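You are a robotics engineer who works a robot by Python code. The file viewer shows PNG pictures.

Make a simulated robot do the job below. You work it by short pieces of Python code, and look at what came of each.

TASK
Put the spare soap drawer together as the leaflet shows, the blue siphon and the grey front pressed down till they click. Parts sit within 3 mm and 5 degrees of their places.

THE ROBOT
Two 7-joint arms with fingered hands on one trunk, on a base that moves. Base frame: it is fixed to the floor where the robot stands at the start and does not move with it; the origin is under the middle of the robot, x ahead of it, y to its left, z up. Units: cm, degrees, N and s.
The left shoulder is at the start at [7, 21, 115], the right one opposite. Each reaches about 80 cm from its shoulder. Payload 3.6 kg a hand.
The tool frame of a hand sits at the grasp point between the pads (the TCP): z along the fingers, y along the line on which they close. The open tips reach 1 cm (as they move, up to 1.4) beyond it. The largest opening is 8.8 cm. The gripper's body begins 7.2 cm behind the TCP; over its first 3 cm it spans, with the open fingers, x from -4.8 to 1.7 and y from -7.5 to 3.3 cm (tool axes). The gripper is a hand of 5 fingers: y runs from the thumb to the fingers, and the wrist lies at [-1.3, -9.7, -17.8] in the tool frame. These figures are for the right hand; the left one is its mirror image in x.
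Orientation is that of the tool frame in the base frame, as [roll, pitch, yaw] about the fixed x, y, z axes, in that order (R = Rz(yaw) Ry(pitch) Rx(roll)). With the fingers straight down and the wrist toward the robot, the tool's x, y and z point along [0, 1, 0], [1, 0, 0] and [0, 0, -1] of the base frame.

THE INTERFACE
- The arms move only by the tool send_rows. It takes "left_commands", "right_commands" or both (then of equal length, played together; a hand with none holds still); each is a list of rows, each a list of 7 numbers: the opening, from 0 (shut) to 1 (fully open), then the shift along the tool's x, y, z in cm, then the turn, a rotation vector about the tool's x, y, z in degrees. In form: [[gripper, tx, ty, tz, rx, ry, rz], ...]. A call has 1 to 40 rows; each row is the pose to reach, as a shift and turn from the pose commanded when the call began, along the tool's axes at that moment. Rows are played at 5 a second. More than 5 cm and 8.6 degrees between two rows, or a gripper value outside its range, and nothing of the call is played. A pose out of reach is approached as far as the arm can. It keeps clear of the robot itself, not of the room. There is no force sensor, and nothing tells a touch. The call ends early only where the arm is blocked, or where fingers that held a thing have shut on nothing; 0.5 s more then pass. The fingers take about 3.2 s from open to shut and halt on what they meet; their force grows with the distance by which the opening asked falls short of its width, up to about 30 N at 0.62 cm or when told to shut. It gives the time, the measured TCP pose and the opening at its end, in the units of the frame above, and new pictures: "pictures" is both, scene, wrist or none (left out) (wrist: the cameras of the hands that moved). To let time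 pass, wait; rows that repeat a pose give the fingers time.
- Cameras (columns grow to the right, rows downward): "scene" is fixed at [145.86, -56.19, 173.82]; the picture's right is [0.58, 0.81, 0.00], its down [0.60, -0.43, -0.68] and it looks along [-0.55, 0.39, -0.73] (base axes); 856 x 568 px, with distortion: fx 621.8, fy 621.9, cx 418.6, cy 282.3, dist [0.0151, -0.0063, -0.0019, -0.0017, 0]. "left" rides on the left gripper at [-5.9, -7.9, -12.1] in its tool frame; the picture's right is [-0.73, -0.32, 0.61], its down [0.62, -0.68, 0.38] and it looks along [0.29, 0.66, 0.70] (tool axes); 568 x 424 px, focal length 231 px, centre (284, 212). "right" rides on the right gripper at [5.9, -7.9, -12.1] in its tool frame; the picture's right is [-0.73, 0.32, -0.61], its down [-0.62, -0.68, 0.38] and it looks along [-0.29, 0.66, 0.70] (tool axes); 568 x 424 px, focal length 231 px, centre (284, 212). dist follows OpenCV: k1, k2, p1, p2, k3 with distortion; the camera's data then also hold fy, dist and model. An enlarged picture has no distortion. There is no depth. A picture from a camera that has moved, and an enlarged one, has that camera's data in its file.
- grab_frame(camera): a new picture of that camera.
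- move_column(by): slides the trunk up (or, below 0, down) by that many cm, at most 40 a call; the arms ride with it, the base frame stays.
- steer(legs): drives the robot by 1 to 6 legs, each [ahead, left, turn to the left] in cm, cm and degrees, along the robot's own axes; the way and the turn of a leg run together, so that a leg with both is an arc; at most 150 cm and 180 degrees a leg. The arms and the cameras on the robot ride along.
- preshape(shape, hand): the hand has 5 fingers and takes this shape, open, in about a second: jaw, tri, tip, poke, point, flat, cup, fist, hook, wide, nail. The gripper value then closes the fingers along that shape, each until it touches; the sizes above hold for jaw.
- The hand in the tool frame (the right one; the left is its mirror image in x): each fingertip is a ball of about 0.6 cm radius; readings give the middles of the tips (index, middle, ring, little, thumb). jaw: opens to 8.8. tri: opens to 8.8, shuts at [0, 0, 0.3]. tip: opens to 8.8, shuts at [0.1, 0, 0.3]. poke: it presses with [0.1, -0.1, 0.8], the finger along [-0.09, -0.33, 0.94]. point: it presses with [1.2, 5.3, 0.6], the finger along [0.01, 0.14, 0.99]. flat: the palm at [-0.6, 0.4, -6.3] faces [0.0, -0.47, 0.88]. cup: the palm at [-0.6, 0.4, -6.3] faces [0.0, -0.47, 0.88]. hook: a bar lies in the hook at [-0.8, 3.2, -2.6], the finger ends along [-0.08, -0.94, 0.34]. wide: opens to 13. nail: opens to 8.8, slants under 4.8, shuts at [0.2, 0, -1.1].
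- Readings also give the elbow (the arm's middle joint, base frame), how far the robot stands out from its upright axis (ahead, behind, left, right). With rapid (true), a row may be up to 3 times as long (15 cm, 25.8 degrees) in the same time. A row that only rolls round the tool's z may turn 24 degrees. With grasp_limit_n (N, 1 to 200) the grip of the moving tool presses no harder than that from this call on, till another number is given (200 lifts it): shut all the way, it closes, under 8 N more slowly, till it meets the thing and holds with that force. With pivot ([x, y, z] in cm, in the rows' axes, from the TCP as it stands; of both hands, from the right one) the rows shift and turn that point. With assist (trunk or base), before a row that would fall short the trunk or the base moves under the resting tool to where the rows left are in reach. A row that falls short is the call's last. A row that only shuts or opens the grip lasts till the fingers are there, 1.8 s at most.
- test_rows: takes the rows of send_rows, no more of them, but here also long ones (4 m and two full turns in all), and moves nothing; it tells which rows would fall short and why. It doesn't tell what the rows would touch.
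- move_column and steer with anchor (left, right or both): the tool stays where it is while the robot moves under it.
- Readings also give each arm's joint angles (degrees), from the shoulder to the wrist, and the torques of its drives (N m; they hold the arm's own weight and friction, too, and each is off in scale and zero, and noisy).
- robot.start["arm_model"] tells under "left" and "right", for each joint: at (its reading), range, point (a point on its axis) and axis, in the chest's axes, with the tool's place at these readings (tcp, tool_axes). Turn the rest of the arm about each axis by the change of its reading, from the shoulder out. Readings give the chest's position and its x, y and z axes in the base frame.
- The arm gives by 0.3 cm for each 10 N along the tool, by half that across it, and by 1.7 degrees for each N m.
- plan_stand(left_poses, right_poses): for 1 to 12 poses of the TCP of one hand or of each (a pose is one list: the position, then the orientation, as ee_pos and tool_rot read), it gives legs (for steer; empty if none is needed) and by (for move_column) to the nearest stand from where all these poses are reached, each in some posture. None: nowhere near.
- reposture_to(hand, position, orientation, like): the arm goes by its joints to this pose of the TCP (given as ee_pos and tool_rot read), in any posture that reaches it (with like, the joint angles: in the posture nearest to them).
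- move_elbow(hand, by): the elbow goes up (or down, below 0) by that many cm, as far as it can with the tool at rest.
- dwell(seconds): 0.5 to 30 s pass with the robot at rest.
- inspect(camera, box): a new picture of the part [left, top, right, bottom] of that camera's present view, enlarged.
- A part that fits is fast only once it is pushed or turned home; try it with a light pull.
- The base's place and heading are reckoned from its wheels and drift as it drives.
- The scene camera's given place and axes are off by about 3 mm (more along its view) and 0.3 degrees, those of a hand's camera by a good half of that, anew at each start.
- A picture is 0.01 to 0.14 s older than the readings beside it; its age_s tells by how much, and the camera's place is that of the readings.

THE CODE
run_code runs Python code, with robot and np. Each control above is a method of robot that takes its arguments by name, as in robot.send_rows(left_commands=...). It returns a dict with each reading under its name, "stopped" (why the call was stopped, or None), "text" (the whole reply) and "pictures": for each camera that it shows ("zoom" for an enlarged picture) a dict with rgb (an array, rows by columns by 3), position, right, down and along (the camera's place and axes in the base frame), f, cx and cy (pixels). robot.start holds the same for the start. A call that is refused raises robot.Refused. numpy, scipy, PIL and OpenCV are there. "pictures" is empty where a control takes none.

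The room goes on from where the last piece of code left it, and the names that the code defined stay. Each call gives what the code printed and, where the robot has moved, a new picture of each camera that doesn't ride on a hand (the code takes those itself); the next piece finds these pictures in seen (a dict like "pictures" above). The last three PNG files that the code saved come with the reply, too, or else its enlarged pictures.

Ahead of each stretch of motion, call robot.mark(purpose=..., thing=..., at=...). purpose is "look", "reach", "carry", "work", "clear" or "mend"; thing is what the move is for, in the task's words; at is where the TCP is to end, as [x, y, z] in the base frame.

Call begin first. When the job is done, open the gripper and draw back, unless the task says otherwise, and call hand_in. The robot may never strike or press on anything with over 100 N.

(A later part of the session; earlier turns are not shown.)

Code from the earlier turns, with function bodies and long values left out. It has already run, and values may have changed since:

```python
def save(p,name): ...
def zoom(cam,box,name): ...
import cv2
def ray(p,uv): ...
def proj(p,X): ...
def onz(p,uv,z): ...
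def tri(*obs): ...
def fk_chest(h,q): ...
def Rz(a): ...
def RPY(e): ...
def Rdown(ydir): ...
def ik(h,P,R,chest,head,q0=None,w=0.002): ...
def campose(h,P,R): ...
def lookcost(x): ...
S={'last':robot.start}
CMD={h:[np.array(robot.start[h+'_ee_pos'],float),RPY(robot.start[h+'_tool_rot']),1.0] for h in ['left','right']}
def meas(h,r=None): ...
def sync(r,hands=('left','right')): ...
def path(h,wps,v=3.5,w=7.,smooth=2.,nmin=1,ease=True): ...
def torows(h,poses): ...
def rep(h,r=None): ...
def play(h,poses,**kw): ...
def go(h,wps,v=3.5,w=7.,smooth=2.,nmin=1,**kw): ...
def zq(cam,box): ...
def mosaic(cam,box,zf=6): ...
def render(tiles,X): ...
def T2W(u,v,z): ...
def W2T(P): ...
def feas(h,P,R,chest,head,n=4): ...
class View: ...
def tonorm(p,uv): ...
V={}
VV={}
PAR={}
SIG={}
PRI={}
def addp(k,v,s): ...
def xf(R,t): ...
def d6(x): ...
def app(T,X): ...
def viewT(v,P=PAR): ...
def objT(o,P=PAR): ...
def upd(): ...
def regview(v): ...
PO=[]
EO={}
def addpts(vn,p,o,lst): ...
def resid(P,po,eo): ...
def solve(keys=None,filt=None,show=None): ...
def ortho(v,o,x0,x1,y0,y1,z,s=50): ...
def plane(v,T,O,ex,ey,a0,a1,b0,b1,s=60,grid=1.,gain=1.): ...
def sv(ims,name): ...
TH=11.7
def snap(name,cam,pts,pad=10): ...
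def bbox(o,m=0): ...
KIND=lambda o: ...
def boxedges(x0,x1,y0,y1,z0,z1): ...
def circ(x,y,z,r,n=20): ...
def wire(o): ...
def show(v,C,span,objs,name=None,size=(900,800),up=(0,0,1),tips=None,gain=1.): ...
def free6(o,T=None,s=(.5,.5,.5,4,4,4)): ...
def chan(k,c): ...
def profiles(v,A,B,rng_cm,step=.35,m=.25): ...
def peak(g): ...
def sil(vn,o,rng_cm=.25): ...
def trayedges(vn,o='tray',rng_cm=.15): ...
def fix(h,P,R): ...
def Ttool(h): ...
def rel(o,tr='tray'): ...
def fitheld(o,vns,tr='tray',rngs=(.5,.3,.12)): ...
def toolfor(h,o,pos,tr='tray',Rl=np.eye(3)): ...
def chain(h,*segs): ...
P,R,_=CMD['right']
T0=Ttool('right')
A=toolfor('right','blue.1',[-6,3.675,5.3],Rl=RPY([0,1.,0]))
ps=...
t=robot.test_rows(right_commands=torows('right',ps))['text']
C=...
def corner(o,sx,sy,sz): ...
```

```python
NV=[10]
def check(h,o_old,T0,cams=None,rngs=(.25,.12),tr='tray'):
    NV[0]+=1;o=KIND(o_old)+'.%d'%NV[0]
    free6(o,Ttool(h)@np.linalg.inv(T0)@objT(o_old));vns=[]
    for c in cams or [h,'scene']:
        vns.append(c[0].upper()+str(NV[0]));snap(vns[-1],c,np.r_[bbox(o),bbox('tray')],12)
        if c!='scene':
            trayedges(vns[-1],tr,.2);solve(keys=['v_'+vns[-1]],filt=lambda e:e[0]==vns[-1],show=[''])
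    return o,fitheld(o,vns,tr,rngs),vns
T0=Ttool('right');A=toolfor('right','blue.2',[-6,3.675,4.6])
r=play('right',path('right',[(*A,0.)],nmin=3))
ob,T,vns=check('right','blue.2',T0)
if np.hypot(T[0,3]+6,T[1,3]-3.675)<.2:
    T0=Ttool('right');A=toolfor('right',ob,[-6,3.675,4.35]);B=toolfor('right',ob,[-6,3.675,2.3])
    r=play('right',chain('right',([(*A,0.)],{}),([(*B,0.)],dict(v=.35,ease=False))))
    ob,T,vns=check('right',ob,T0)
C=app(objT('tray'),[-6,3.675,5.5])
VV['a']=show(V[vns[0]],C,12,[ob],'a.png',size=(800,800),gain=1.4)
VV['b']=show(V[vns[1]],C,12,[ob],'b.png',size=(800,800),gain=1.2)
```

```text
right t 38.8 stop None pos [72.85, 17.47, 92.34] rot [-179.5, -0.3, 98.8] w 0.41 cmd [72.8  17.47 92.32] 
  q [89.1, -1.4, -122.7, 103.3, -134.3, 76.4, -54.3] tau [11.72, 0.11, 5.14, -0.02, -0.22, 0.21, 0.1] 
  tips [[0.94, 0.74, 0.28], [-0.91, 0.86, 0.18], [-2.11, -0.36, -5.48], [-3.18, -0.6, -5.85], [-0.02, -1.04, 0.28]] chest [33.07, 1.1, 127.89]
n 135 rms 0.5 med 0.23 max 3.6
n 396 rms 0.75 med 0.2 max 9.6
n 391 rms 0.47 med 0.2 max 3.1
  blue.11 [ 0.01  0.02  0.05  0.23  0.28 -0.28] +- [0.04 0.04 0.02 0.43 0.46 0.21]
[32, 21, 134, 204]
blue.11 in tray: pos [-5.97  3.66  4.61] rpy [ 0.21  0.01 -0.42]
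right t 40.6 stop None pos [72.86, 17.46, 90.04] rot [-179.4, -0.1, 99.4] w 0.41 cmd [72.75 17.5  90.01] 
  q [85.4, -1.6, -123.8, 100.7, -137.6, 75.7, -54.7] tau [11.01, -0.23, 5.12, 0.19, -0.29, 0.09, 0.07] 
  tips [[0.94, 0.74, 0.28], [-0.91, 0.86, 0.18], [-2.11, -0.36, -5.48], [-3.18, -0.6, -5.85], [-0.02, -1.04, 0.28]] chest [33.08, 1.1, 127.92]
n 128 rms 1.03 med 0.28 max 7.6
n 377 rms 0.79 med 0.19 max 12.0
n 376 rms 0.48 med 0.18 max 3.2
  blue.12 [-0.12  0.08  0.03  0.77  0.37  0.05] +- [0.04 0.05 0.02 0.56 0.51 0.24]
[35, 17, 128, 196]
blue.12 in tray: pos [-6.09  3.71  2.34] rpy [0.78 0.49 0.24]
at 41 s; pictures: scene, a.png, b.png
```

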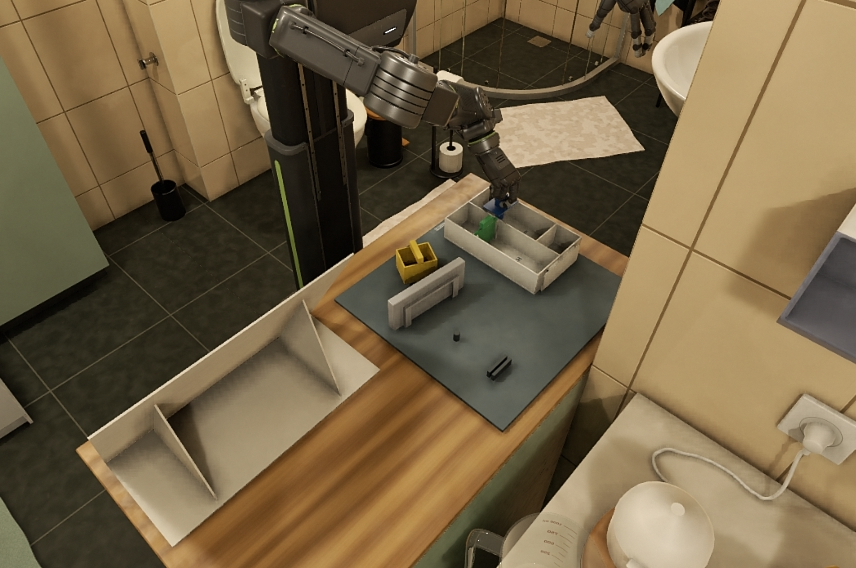

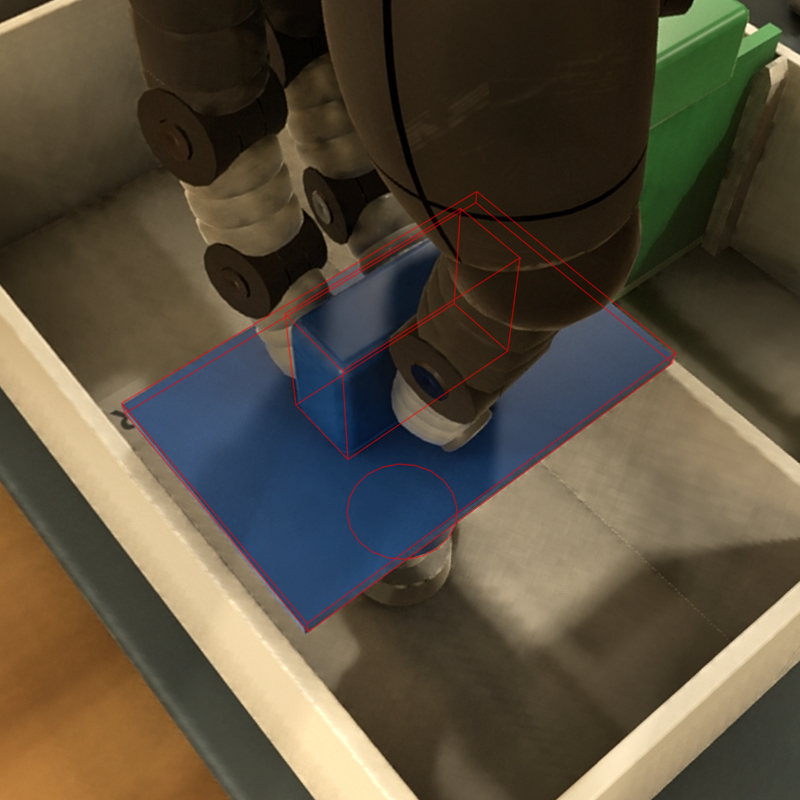

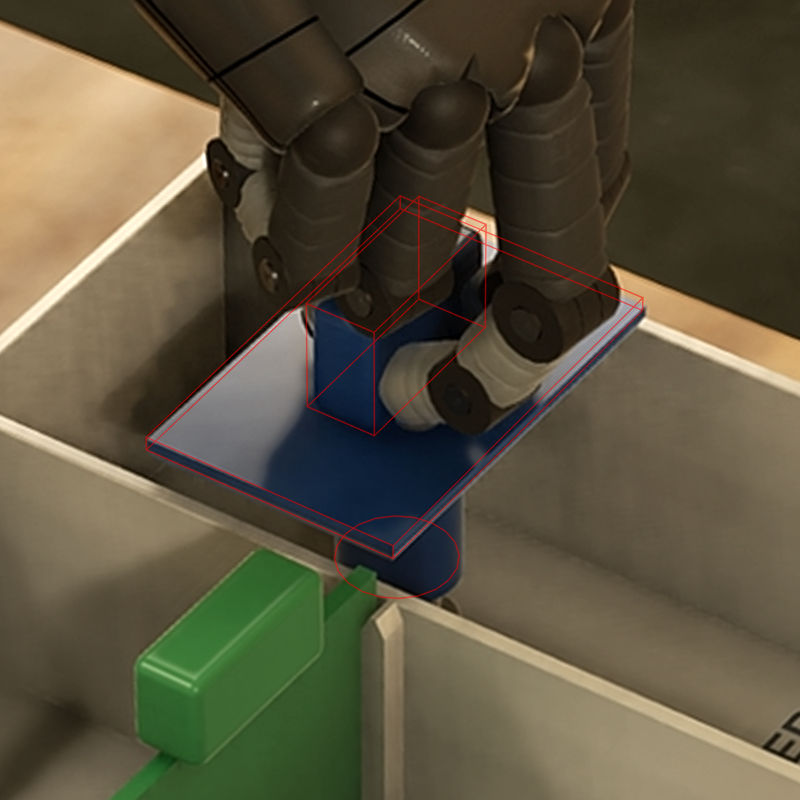

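```python
P,R,_=CMD['right'];T0=Ttool('right');Pb=P.copy()
robot.mark(purpose='work',thing='blue siphon',at=(P+[0,0,-1.3]).tolist())
r=play('right',path('right',[(P+[0,0,-1.95],R,0.)],v=.28,ease=False))
ob,T,vns=check('right',ob,T0,rngs=(.4,.25,.12))
VV['a']=show(V[vns[0]],C,12,[ob,'tray'],'a.png',size=(900,900),gain=1.4)
VV['b']=show(V[vns[1]],C,12,[ob,'tray'],'b.png',size=(800,800),gain=1.2)
```

```text
right t 42.6 stop None pos [72.61, 17.66, 88.79] rot [-179.5, -0.5, 99.5] w 0.52 cmd [72.75 17.5  88.06] 
  q [82.3, -1.3, -123.5, 98.5, -140.1, 75.5, -55.7] tau [4.46, 1.15, -1.14, 0.79, 1.38, -0.39, -0.13] 
  tips [[0.53, 0.79, 0.29], [-0.91, 0.86, 0.18], [-2.11, -0.36, -5.48], [-3.18, -0.6, -5.85], [-0.05, -1.02, 0.28]] chest [32.83, 1.04, 128.16]
n 132 rms 1.1 med 0.26 max 7.8
n 386 rms 1.59 med 0.2 max 15.1
n 381 rms 0.66 med 0.2 max 3.5
n 378 rms 0.59 med 0.19 max 3.1
  blue.13 [ 0.55 -0.8   0.07 -9.66 -3.73 -3.89] +- [0.04 0.04 0.02 0.5  0.49 0.31]
[26, 19, 131, 202]
blue.13 in tray: pos [-5.73  3.19  1.15] rpy [-8.39 -3.59 -3.31]
at 43 s; pictures: scene, a.png, b.png
```

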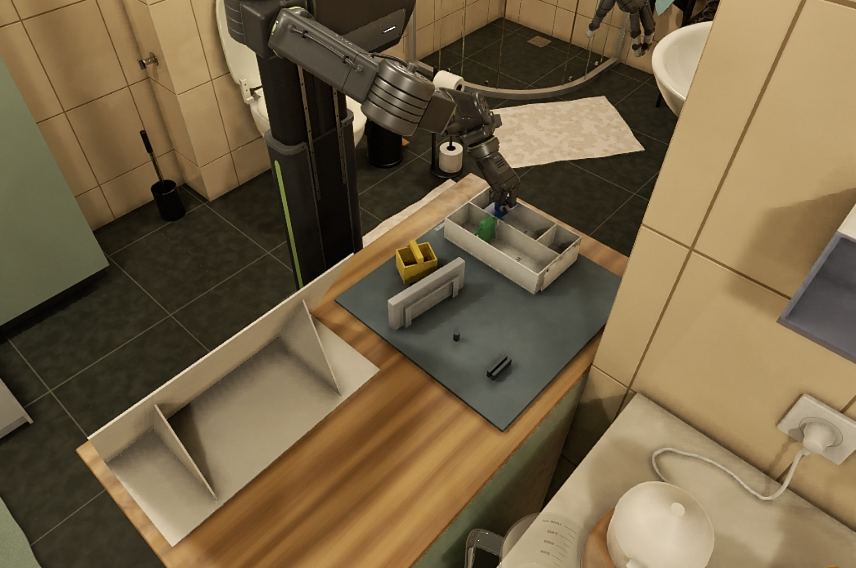

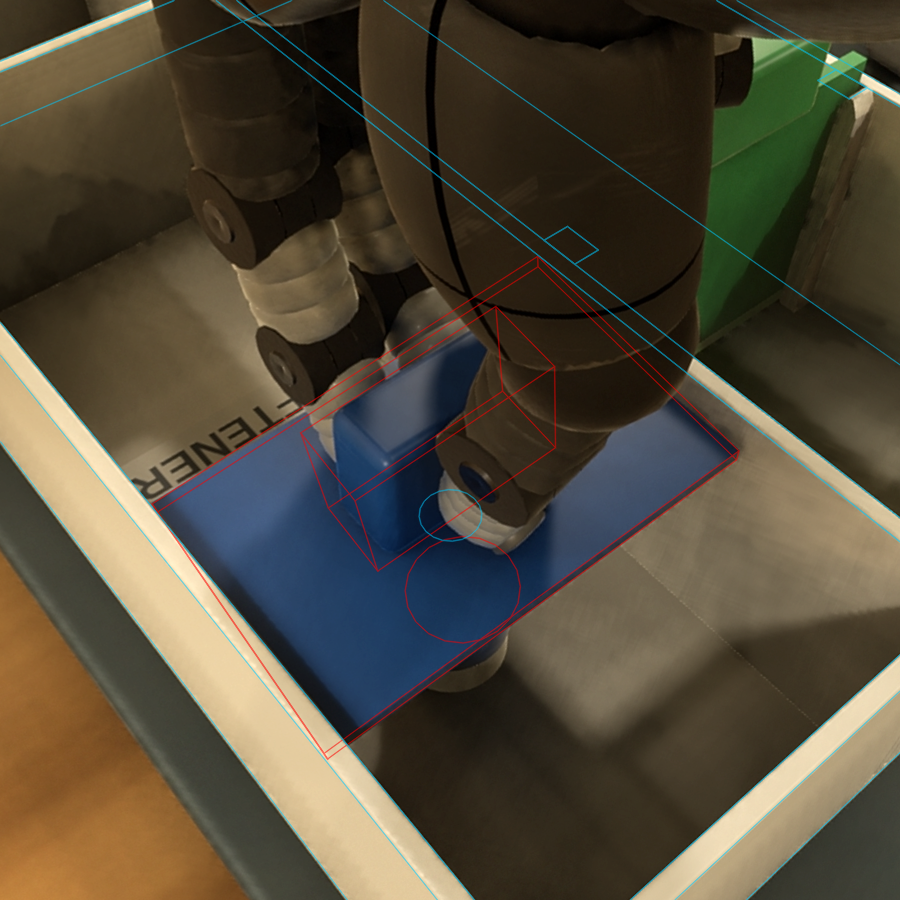

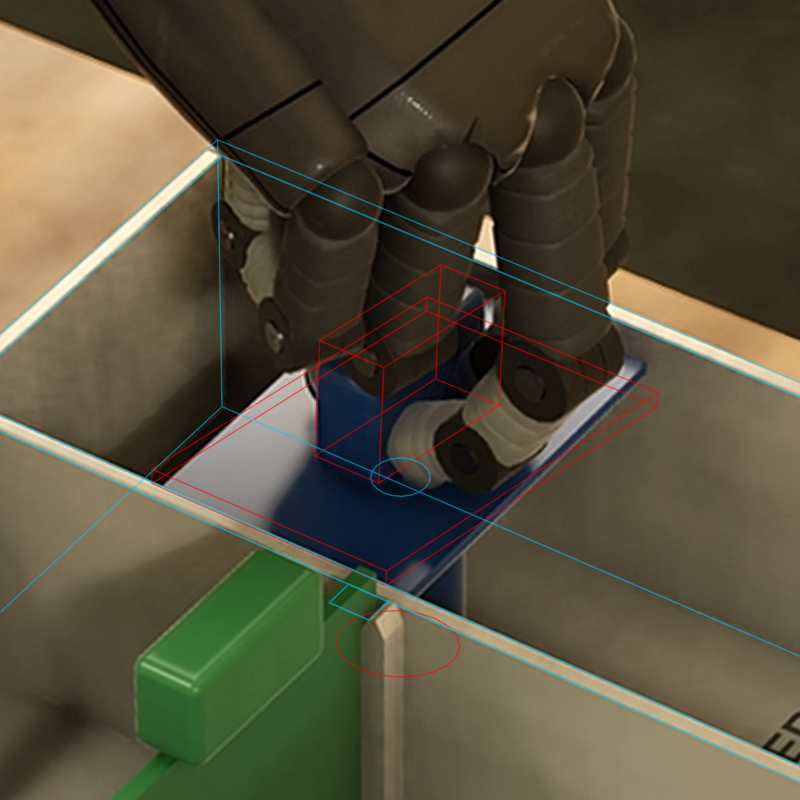

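```python
for k in list(EO):
    if k[1] in('blue.13','green.3','blue.1'): del EO[k]
free6('blue.n',objT('tray')@xf(np.eye(3),[-6,3.675,1.1]))
a=show(V[vns[0]],C,10,['blue.n','tray'],size=(750,750),gain=1.4)['ov'];b=show(V[vns[1]],C,12,['blue.n','tray'],size=(750,750),gain=1.2)['ov'];sv([a,b],'a.png')
r=play('right',path('right',[(Pb+[0,0,-1.22+.35],R,0.)],v=.3,ease=False))
snap('R14','right',bbox('tray'),12);snap('S14','scene',bbox('tray'),12)
a=show(V['R14'],C,10,['blue.n','tray'],size=(750,750),gain=1.4)['ov'];b=show(V['S14'],C,12,['blue.n','tray'],size=(750,750),gain=1.2)['ov'];sv([a,b],'b.png')
```

```text
right t 43.7 stop None pos [72.65, 17.52, 89.11] rot [-179.4, -0.3, 99.5] w 0.49 cmd [72.75 17.5  89.14] 
  q [82.8, -1.1, -123.3, 99.5, -139.6, 76.1, -55.6] tau [12.49, -0.04, 5.93, 0.39, -0.27, 0.54, 0.11] 
  tips [[0.53, 0.78, 0.37], [-0.82, 0.93, 0.26], [-2.11, -0.36, -5.48], [-3.18, -0.6, -5.85], [-0.05, -1.02, 0.28]] chest [33.09, 1.01, 128.11]
at 44 s; pictures: scene, a.png, b.png
```

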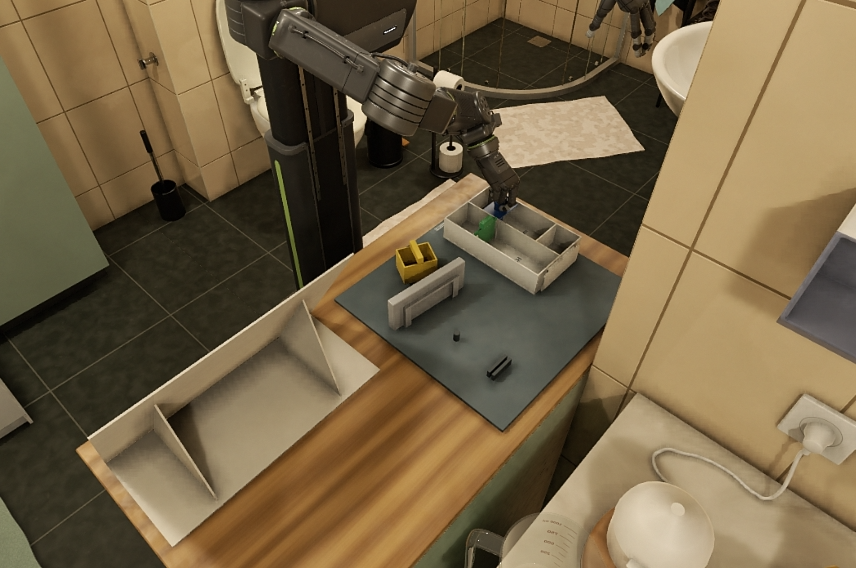

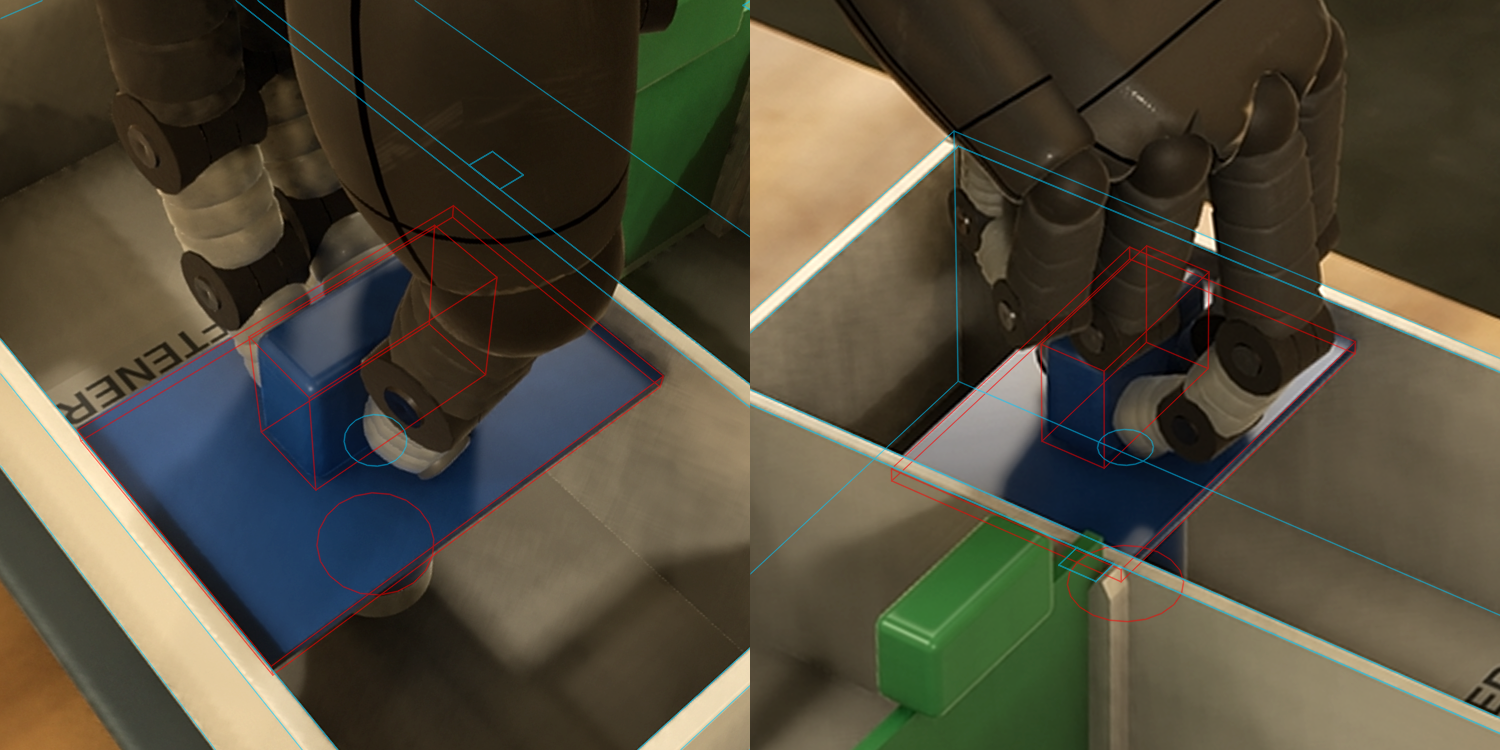

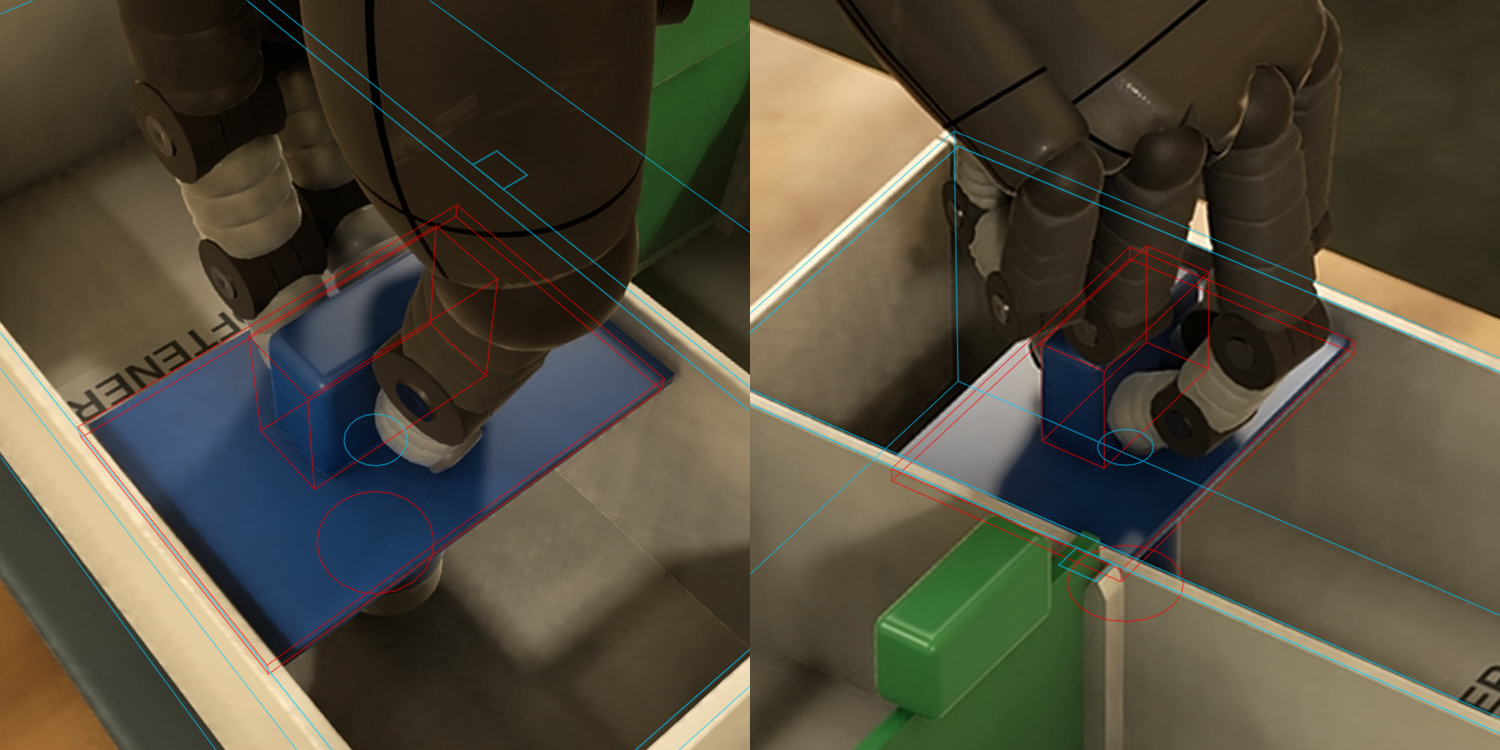

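```python
def fittray(name,vns,T=None,s=(.5,.5,.5,2,2,2)):
    free6(name,objT('tray') if T is None else T,s)
    for rg in(.28,.15,.1):
        n=[trayedges(vn,name,rg) for vn in vns]
        solve(keys=[name]+['v_'+vn for vn in vns if 'v_'+vn in PAR],filt=lambda e:e[0] in vns and e[1]==name,show=[name] if rg==.1 else [''])
    print(n)
fittray('tray.14',['R14','S14'])
print('lift at peg',app(objT('tray.14'),[-6,3.675,5])-app(objT('tray'),[-6,3.675,5]))
print('corner heights',[(app(objT('tray.14'),[x,y,0])[2]-PAR['mat'][0]).round(2) for x in(-12,12) for y in(-7.5,7.5)])
free6('blue.n',objT('tray.14')@xf(np.eye(3),[-6,3.675,1.1]))
a=show(V['R14'],C,10,['blue.n','tray.14'],size=(750,750),gain=1.4)['ov'];b=show(V['S14'],C,12,['blue.n','tray.14'],size=(750,750),gain=1.2)['ov'];sv([a,b],'b.png')
```

```text
n 333 rms 0.68 med 0.15 max 8.7
n 328 rms 0.44 med 0.15 max 3.0
n 336 rms 0.44 med 0.15 max 3.1
  tray.14 [-0.05 -0.05  0.    0.07  0.45  0.42] +- [0.02 0.04 0.04 0.06 0.06 0.05]
[135, 201]
lift at peg [-0.02 -0.11  0.05]
corner heights [np.float64(0.09), np.float64(0.11), np.float64(-0.1), np.float64(-0.08)]
at 44 s; pictures: b.png
```

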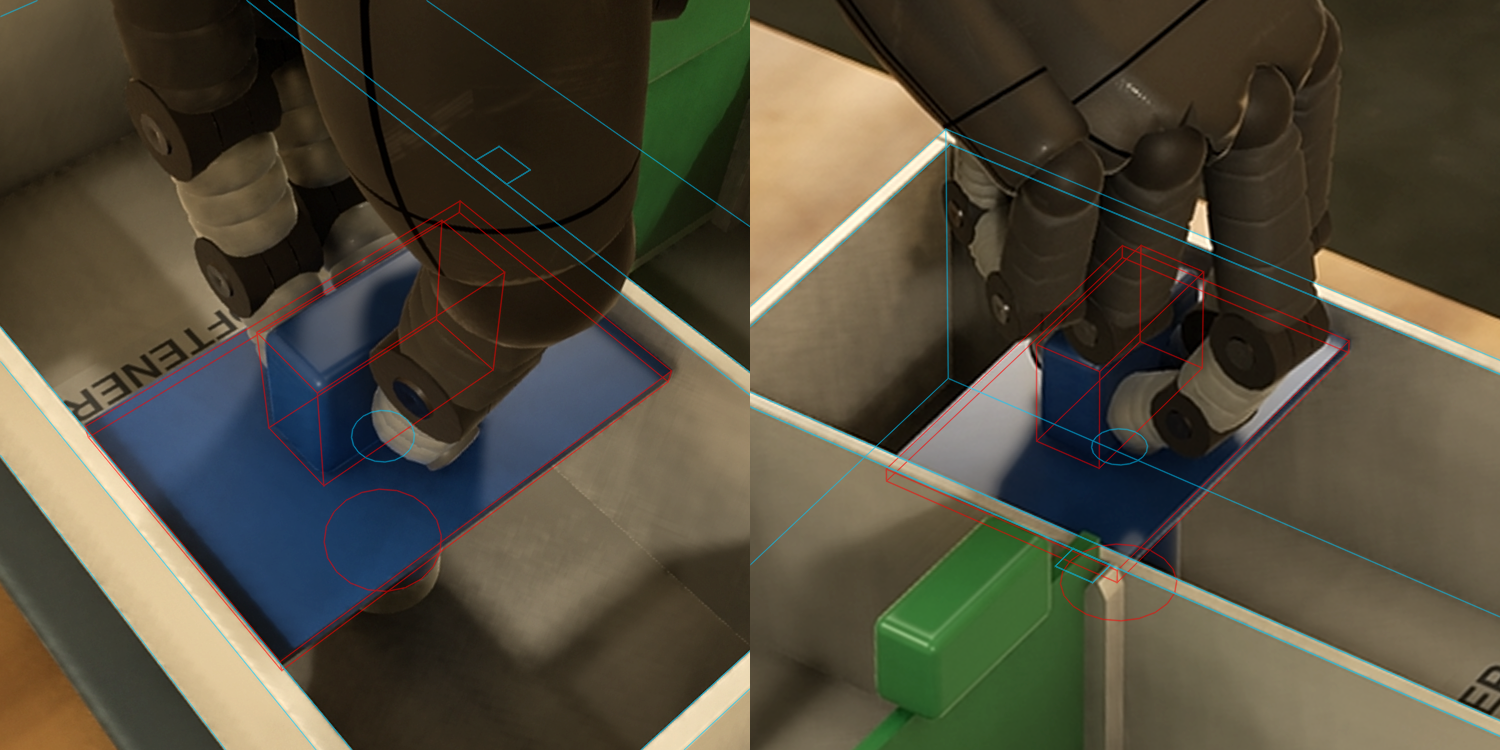

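```python
def showc(v,tr,circles,span=3.5,size=(600,600),C=(-6,3.675,1),gain=1.8):
    p=v.virt(app(objT(tr),C),span,size);im=np.ascontiguousarray(np.clip(p['rgb']*gain,0,255).astype(np.uint8))
    for z,r_,col in circles:
        for u in proj(p,app(objT(tr),np.array(circ(-6,3.675,z,r_,36))[:,0])): cv2.circle(im,(int(round(u[0])),int(round(u[1]))),1,col,-1)
    return im
cs=[(.3,.96,(0,0,255)),(1.1,.96,(255,0,0))]
sv([showc(V[k],'tray',cs) for k in ['R7','R10','L0']],'a.png')
sv([showc(V['R12'],'tray',cs,gain=2.5),showc(V['R13'],'tray',cs,gain=3.),showc(V['R14'],'tray.14',cs,gain=3.)],'b.png')
```

```text
at 44 s; pictures: a.png, b.png
```

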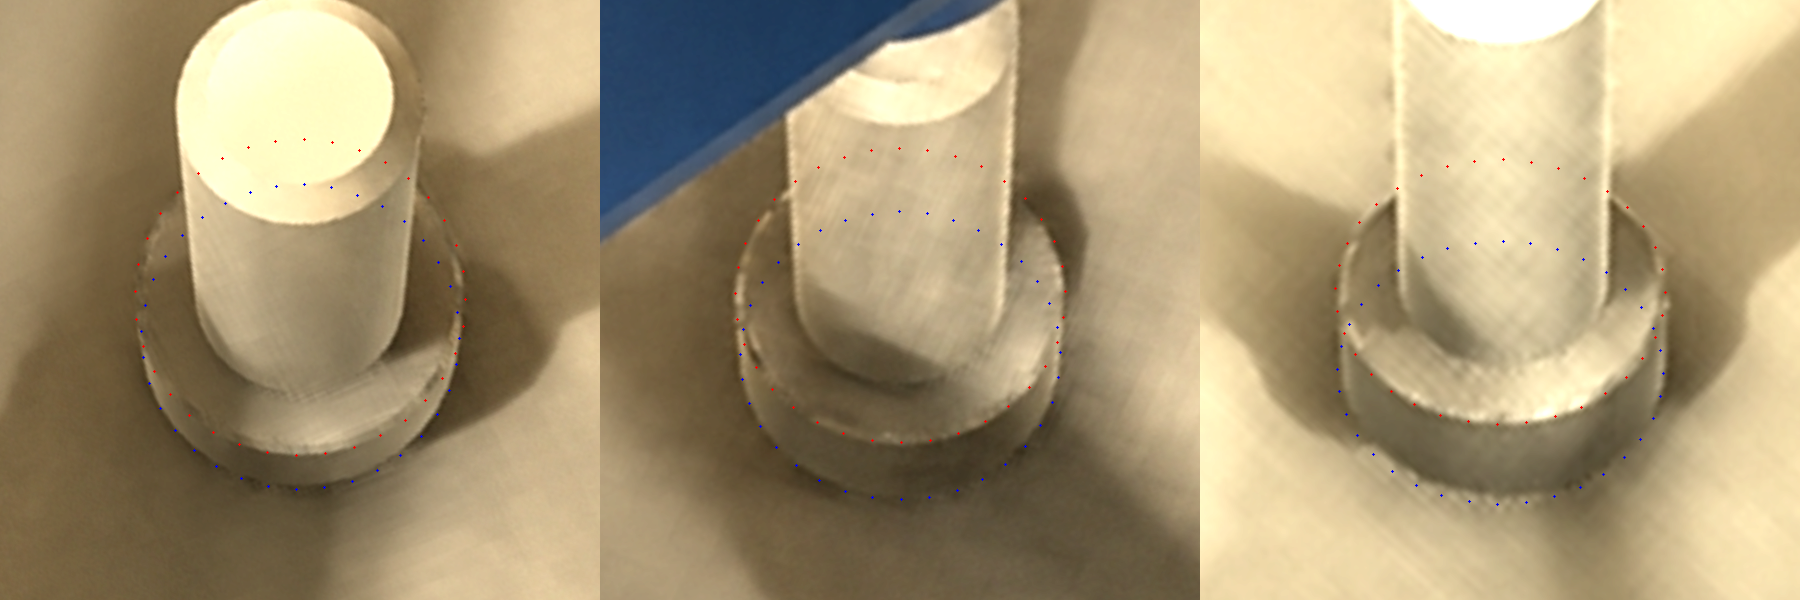

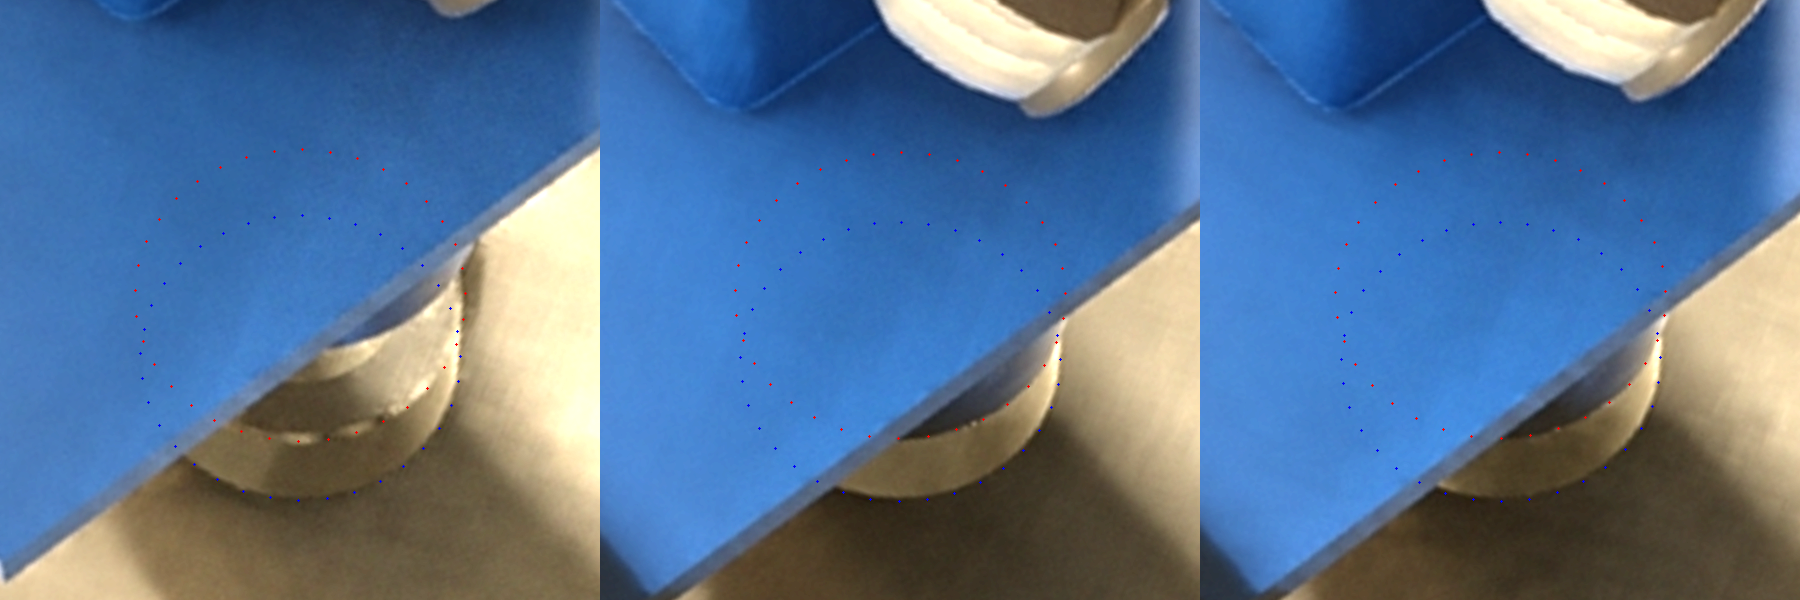

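```python
P,R,_=CMD['right'];P2=P+[0,0,-.25];Wt=T2W(96,-30,104)
robot.mark(purpose='clear',thing='blue siphon',at=Wt.tolist())
r=play('right',[(P2,R,0.),(P2,R,.34)])
ps=path('right',[(P2+[0,0,7],R,.34),(Wt,Rdown(TH-45),.5)],v=3.2,smooth=3)
t=robot.test_rows(right_commands=torows('right',ps))['text'];print(t,len(ps))
if t.startswith('every'): r=play('right',ps)
snap('S15','scene',np.r_[bbox('tray'),bbox('yellow')],12);snap('L15','left',bbox('tray'),12)
sv([plane(V['S0'],objT('yellow'),[2.7,0,0],[0,1,0],[0,0,1],-4,4,-1,9),plane(V['R0'],objT('yellow'),[-2.7,0,0],[0,-1,0],[0,0,1],-4,4,-1,9),plane(V['L0'],objT('yellow'),[-2.7,0,0],[0,-1,0],[0,0,1],-4,4,-1,9)],'a.png')
Yp=app(objT('yellow'),[0,0,6.]);Ry=Rdown(PAR['yellow'][2]-90);print(Yp)
psL=path('left',[(Yp+[0,3,11],Ry,.45),(Yp+[0,0,2.8],Ry,.34)],smooth=4)
print(robot.test_rows(left_commands=torows('left',psL))['text'],len(psL))
Yd=app(objT('tray'),[8.9,3.675,6.3]);Ryd=Rdown(TH-90)
print(robot.test_rows(left_commands=torows('left',psL+[(Yp,Ry,.3),(Yp+[0,0,9],Ry,.3),(Yd+[0,0,9],Ryd,.3),(Yd+[0,0,4],Ryd,.3),(Yd,Ryd,.3)]))['text'])
```

```text
right t 45.6 stop None pos [72.83, 17.58, 88.86] rot [-179.4, -0.2, 99.4] w 2.97 cmd [72.75 17.5  88.89] 
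  q [82.6, -1.2, -123.5, 99.2, -139.8, 76.0, -55.5] tau [11.46, -0.24, 5.36, 0.74, -0.25, 0.22, 0.06] 
  tips [[0.63, 2.14, 0.33], [-0.79, 2.04, 0.28], [-2.12, -0.58, -4.68], [-3.05, -0.73, -5.22], [-0.04, -2.2, 0.29]] chest [33.08, 1.02, 128.12]
every row is in reach
right fingertips at the last pose, as now bent (base frame): [[102.3, -10.5, 103.7], [101.4, -11.8, 103.7], [98.5, -11.4, 108.7], [97.8, -12.2, 109.2], [98.3, -8.7, 103.7]] 17
right t 50.2 stop None pos [100.15, -9.87, 104.03] rot [180.0, 0.3, 56.7] w 4.24 cmd [100.09  -9.91 104.  ] 
  q [106.1, 31.7, -127.6, 82.8, -111.3, 68.8, -74.9] tau [13.45, -0.81, 5.31, -1.94, -0.3, 0.11, 0.09] 
  tips [[0.74, 2.76, 0.29], [-0.83, 2.74, 0.29], [-2.16, -0.65, -4.55], [-3.05, -0.73, -5.22], [0.02, -2.74, 0.31]] chest [33.24, 1.03, 127.97]
[74.51 -5.38 88.79]
every row is in reach
left fingertips at the last pose, as now bent (base frame): [[72.8, -10.0, 91.3], [74.1, -10.5, 91.2], [75.4, -10.9, 91.5], [76.8, -11.0, 93.1], [75.9, -0.6, 91.4]] 22
every row is in reach
left fingertips at the last pose, as now bent (base frame): [[88.0, 15.6, 88.8], [89.4, 15.8, 88.7], [90.8, 16.0, 89.0], [92.0, 16.5, 90.6], [86.5, 25.4, 88.9]]
at 50 s; pictures: scene, a.png
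```

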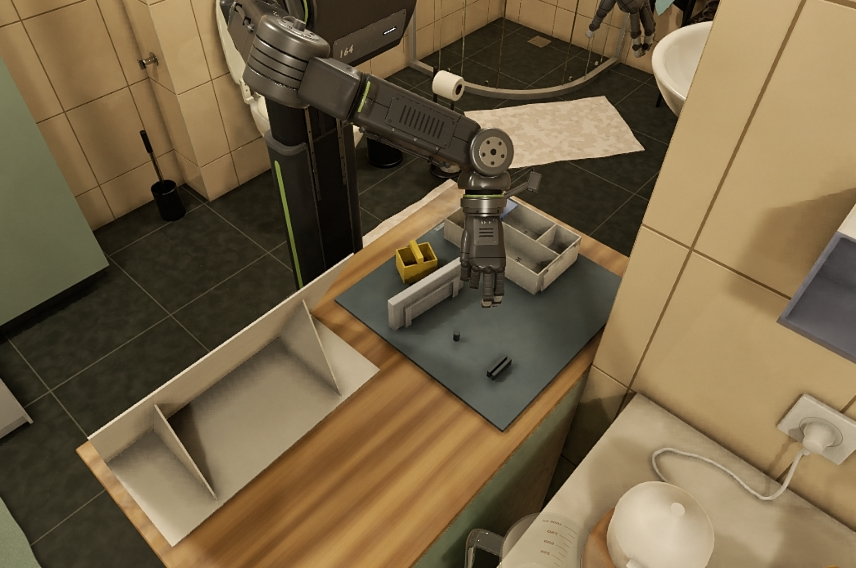

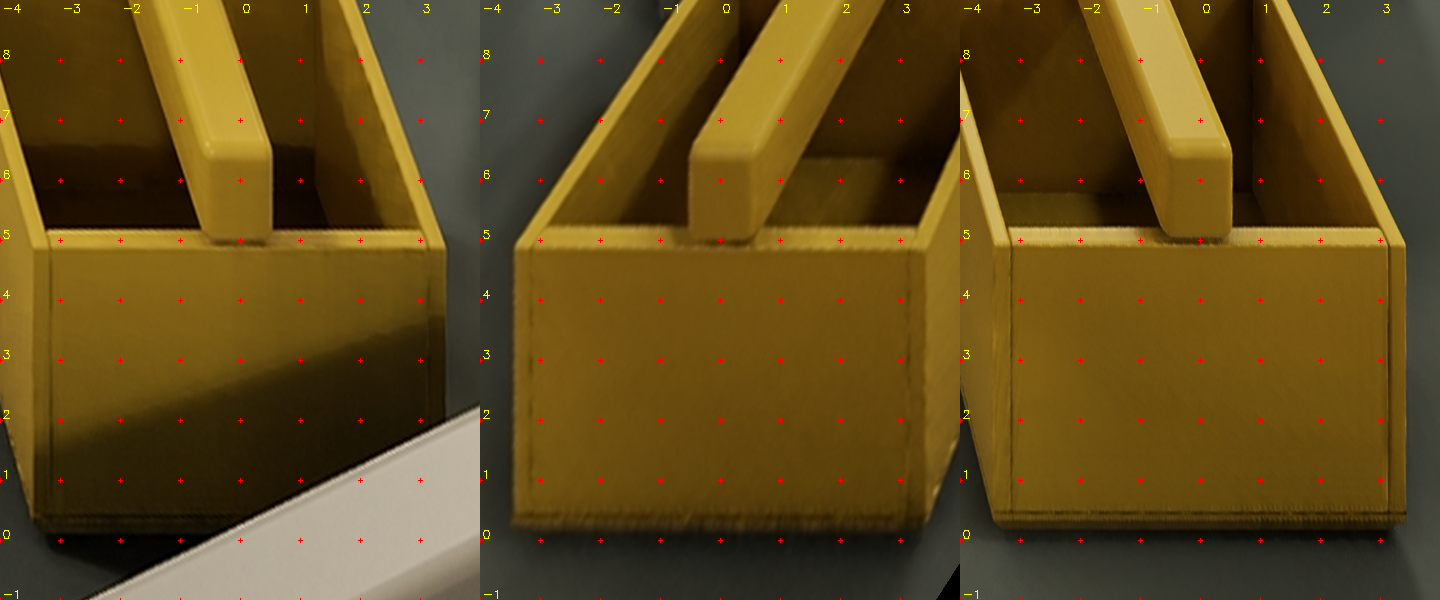

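```python
robot.mark(purpose='reach',thing='yellow cup of the soap drawer',at=Yp.tolist())
r=robot.preshape(shape='tri',hand='left');S['last']=r
r=play('left',psL)
snap('L16','left',np.r_[bbox('yellow'),bbox('tray'),[[84,1,83],[88,-18,91]]],15)
print(sil('L16','yellow',.3));solve(keys=['yellow','v_L16','cam_left'],show=['yellow','v_L16','cam_left'])
VV['a']=show(V['L16'],Yp,14,['yellow'],'a.png',size=(900,900),tips='left')
save(robot.grab_frame(camera='left')['pictures']['left'],'b.png')
```

```text
left t 56.8 stop None pos [74.62, -5.43, 91.53] rot [-179.8, 0.2, -15.5] w 2.98 cmd [74.51 -5.38 91.59] 
  q [70.9, 2.0, -99.7, 75.6, 104.4, -50.6, -55.7] tau [15.64, -1.7, 4.85, 0.94, 0.44, 0.39, 0.34] 
  tips [[-0.84, 1.99, 0.37], [0.69, 1.97, 0.29], [2.0, -0.55, -4.56], [3.13, -0.71, -5.2], [0.01, -2.12, 0.2]] chest [33.18, 0.69, 127.95]
19
n 4822 rms 0.53 med 0.2 max 5.9
  yellow [ 74.5   -5.38 -15.72] +- [0.01 0.01 0.11]
  v_L16 [-0.04  0.17  0.05 -0.24 -0.07  0.05] +- [0.03 0.04 0.05 0.08 0.09 0.09]
  cam_left [ 0.15  0.04  0.26  0.02 -0.06 -0.01] +- [0.01 0.02 0.01 0.01 0.02 0.01]
at 57 s; pictures: scene, a.png, b.png
```

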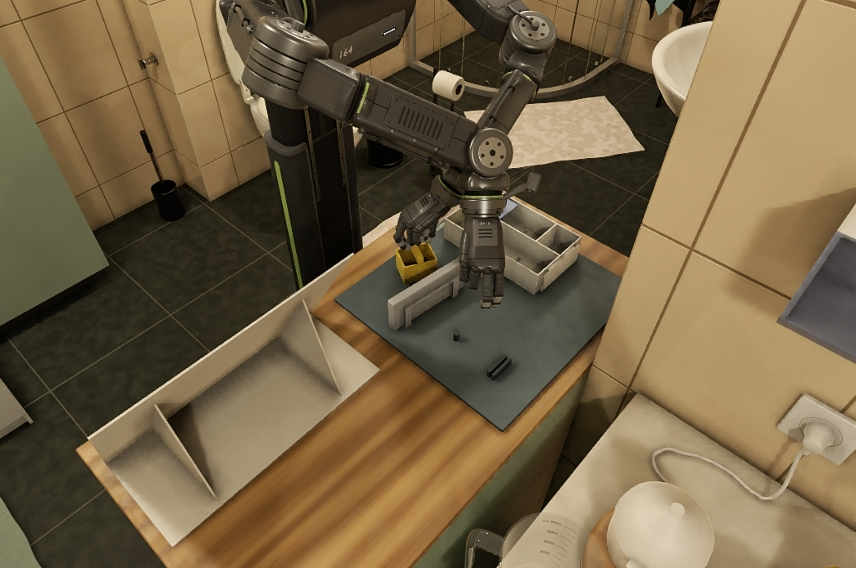

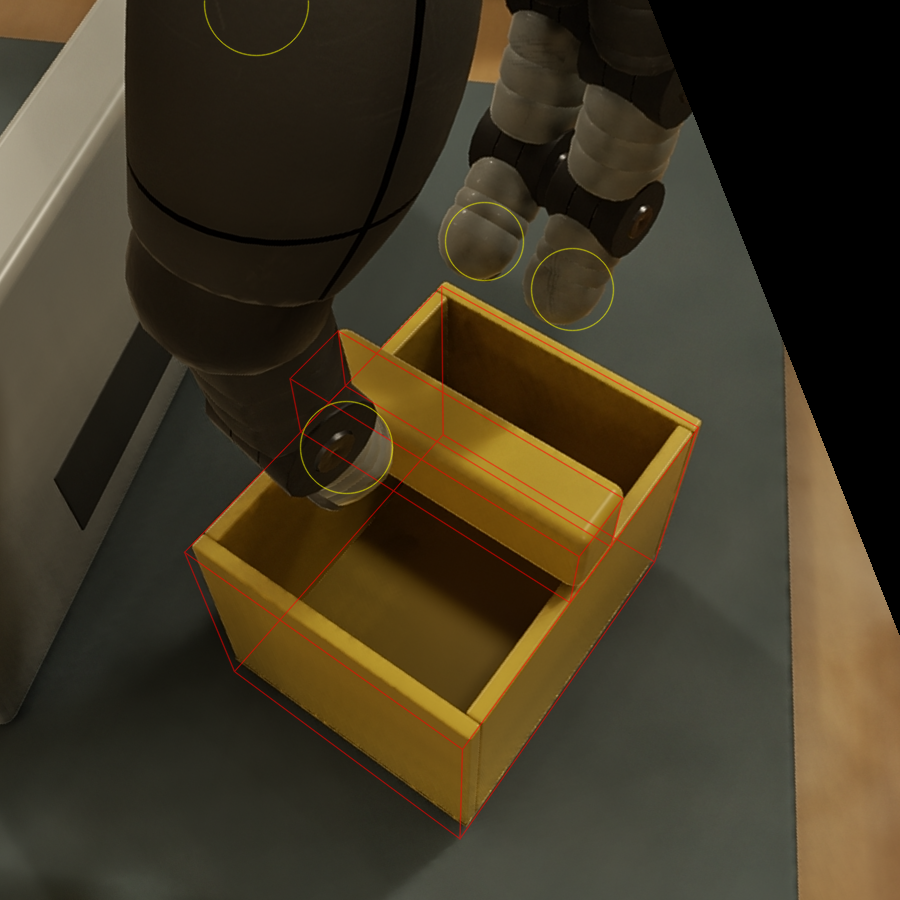

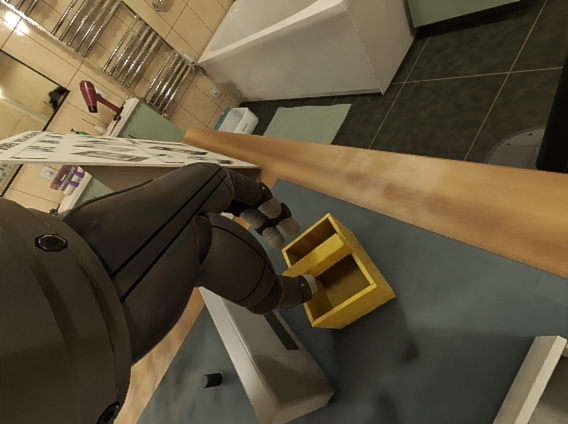

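```python
addpts('L16',VV['a'],'yellow',[((-1,1,1),(470,738)),((1,1,1),(192,545)),((1,-1,1),(445,282)),((-1,-1,1),(701,424))])
SIG['v_L16'][:]=[.25,.25,.25,.3,.3,.3];del EO[('L16','yellow')]
solve(keys=['v_L16'],filt=lambda e:e[0]=='L16',show=['v_L16'])
print(sil('L16','yellow',.12));solve(keys=['v_L16'],filt=lambda e:e[0]=='L16',show=['v_L16'])
def truetool(h,vn):
    v=V[vn];return viewT(v)@np.linalg.inv(xf(v.R0,v.P0)@d6(PAR['cam_'+h]))@Ttool(h)
print(truetool('left','L16')[:3,3],meas('left')[0],Yp)
snap('S16','scene',np.r_[bbox('yellow'),[Yp+[0,0,8]]],12)
a=show(V['L16'],Yp,14,['yellow'],size=(800,800),tips='left')['ov'];b=show(V['S16'],Yp+[0,0,1],12,['yellow'],size=(800,800),tips='left',gain=1.3)['ov'];sv([a,b],'a.png')
```

```text
n 8 rms 0.77 med 0.39 max 1.7
  v_L16 [-0.04  0.34 -0.19  0.05 -0.02  0.  ] +- [0.08 0.08 0.05 0.23 0.24 0.19]
45
n 53 rms 0.48 med 0.18 max 2.5
  v_L16 [ 0.01  0.35 -0.11  0.02 -0.05  0.11] +- [0.06 0.06 0.03 0.16 0.17 0.14]
[74.88 -5.19 91.48] [74.62 -5.43 91.53] [74.51 -5.38 88.79]
at 57 s; pictures: a.png
```

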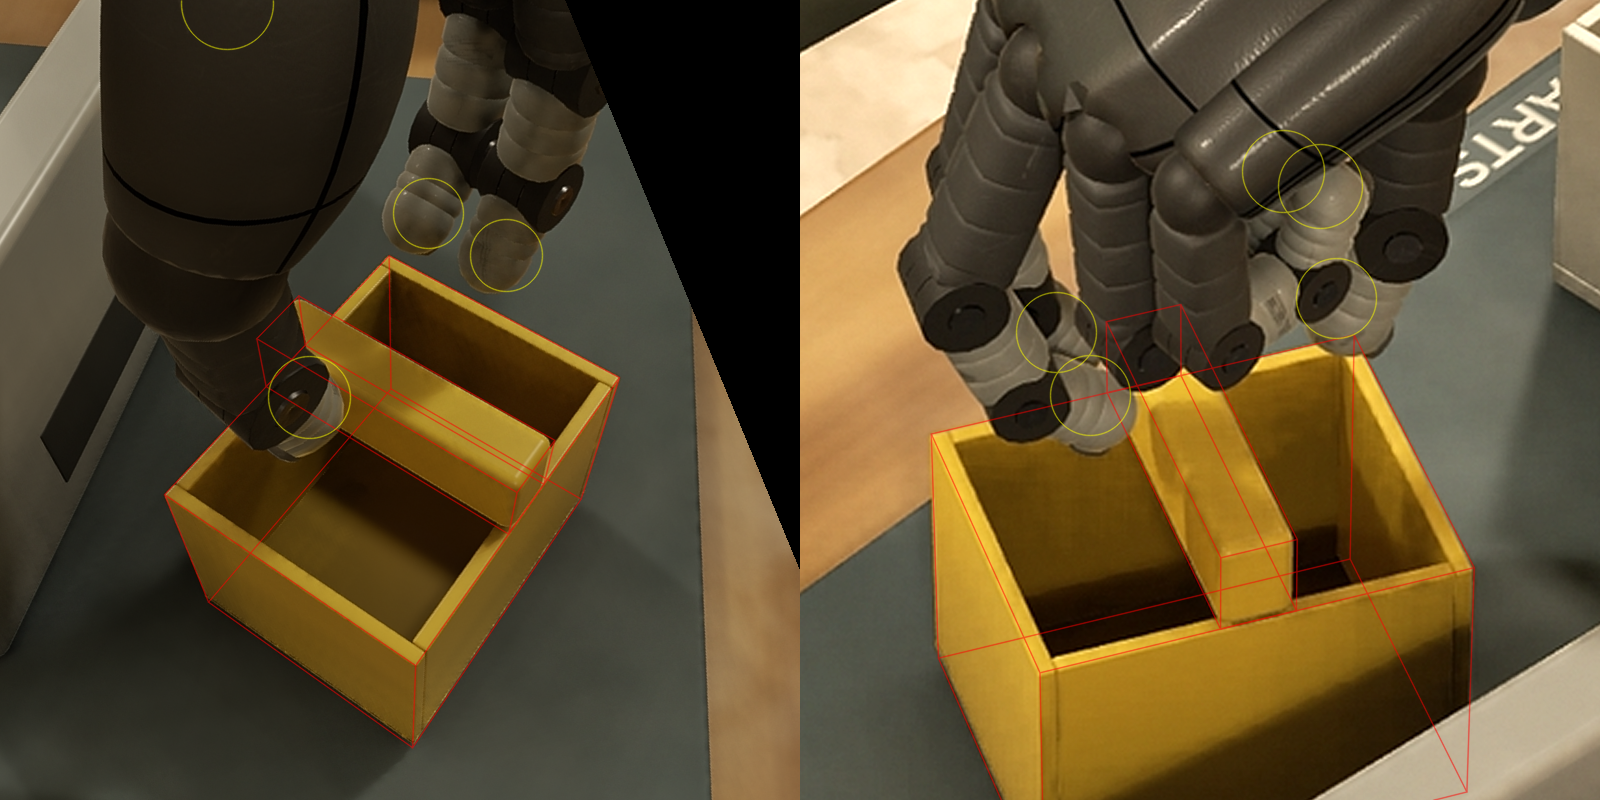

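```python
P=CMD['left'][0]+np.array([-.33,-.2,-2.68])
r=play('left',path('left',[(P,Ry,.26)],v=1.)+[(P,Ry,0.)],grasp_limit_n=15)
assert .2<r['left_gripper_width']<1.3 and not r['stopped']
free6('yellow.1',objT('yellow'));T0=Ttool('left')
A=toolfor('left','yellow.1',[8.9,3.675,6.3])
robot.mark(purpose='carry',thing='yellow cup of the soap drawer',at=(A[0]-[0,0,6]).tolist())
ps=path('left',[(P+[0,0,9.8],Ry,0.),(A[0]+[0,0,3.4],A[1],0.),(*A,0.)],v=2.8,smooth=2.5)
t=robot.test_rows(left_commands=torows('left',ps))['text'];print(t,len(ps))
if t.startswith('every'):
    r=play('left',ps)
    free6('yellow.2',Ttool('left')@np.linalg.inv(T0)@objT('yellow.1'))
    snap('L17','left',np.r_[bbox('yellow.2'),bbox('tray')],15);snap('S17','scene',np.r_[bbox('yellow.2'),bbox('tray')],5)
    C=app(objT('tray'),[8.9,3.675,7])
    VV['a']=show(V['L17'],C,15,['yellow.2','tray'],'a.png',size=(1000,1000),gain=1.2)
    VV['b']=show(V['S17'],C,15,['yellow.2','tray'],'b.png',size=(1000,1000),gain=1.2)
```

```text
left t 59.6 stop None pos [74.32, -5.63, 88.89] rot [-179.9, 0.2, -15.5] w 0.47 cmd [74.18 -5.58 88.91] 
  q [67.6, 1.0, -100.3, 72.5, 103.2, -49.5, -58.1] tau [14.58, -2.24, 4.28, 1.28, 0.35, 0.32, 0.35] 
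  tips [[-0.77, 0.76, 0.35], [0.7, 0.93, 0.33], [2.05, -0.59, -5.1], [2.96, -0.66, -5.56], [0.0, -1.0, 0.35]] chest [33.18, 0.67, 127.95]
every row is in reach
left fingertips at the last pose, as now bent (base frame): [[86.7, 19.2, 94.7], [88.2, 19.4, 94.8], [89.3, 21.2, 100.2], [90.1, 21.4, 100.7], [87.1, 21.2, 94.8]] 18
left t 63.7 stop None pos [87.31, 20.22, 95.21] rot [-180.0, 0.4, 12.0] w 0.47 cmd [87.26 20.18 95.21] 
  q [73.8, 25.8, -89.9, 63.2, 114.5, -57.8, -66.2] tau [17.47, -0.02, 4.46, 0.0, 0.5, 0.35, 0.23] 
  tips [[-0.77, 0.76, 0.35], [0.7, 0.93, 0.33], [2.07, -0.39, -5.51], [3.13, -0.5, -5.93], [-0.1, -1.11, 0.34]] chest [33.31, 0.92, 128.0]
at 64 s; pictures: scene, a.png, b.png
```

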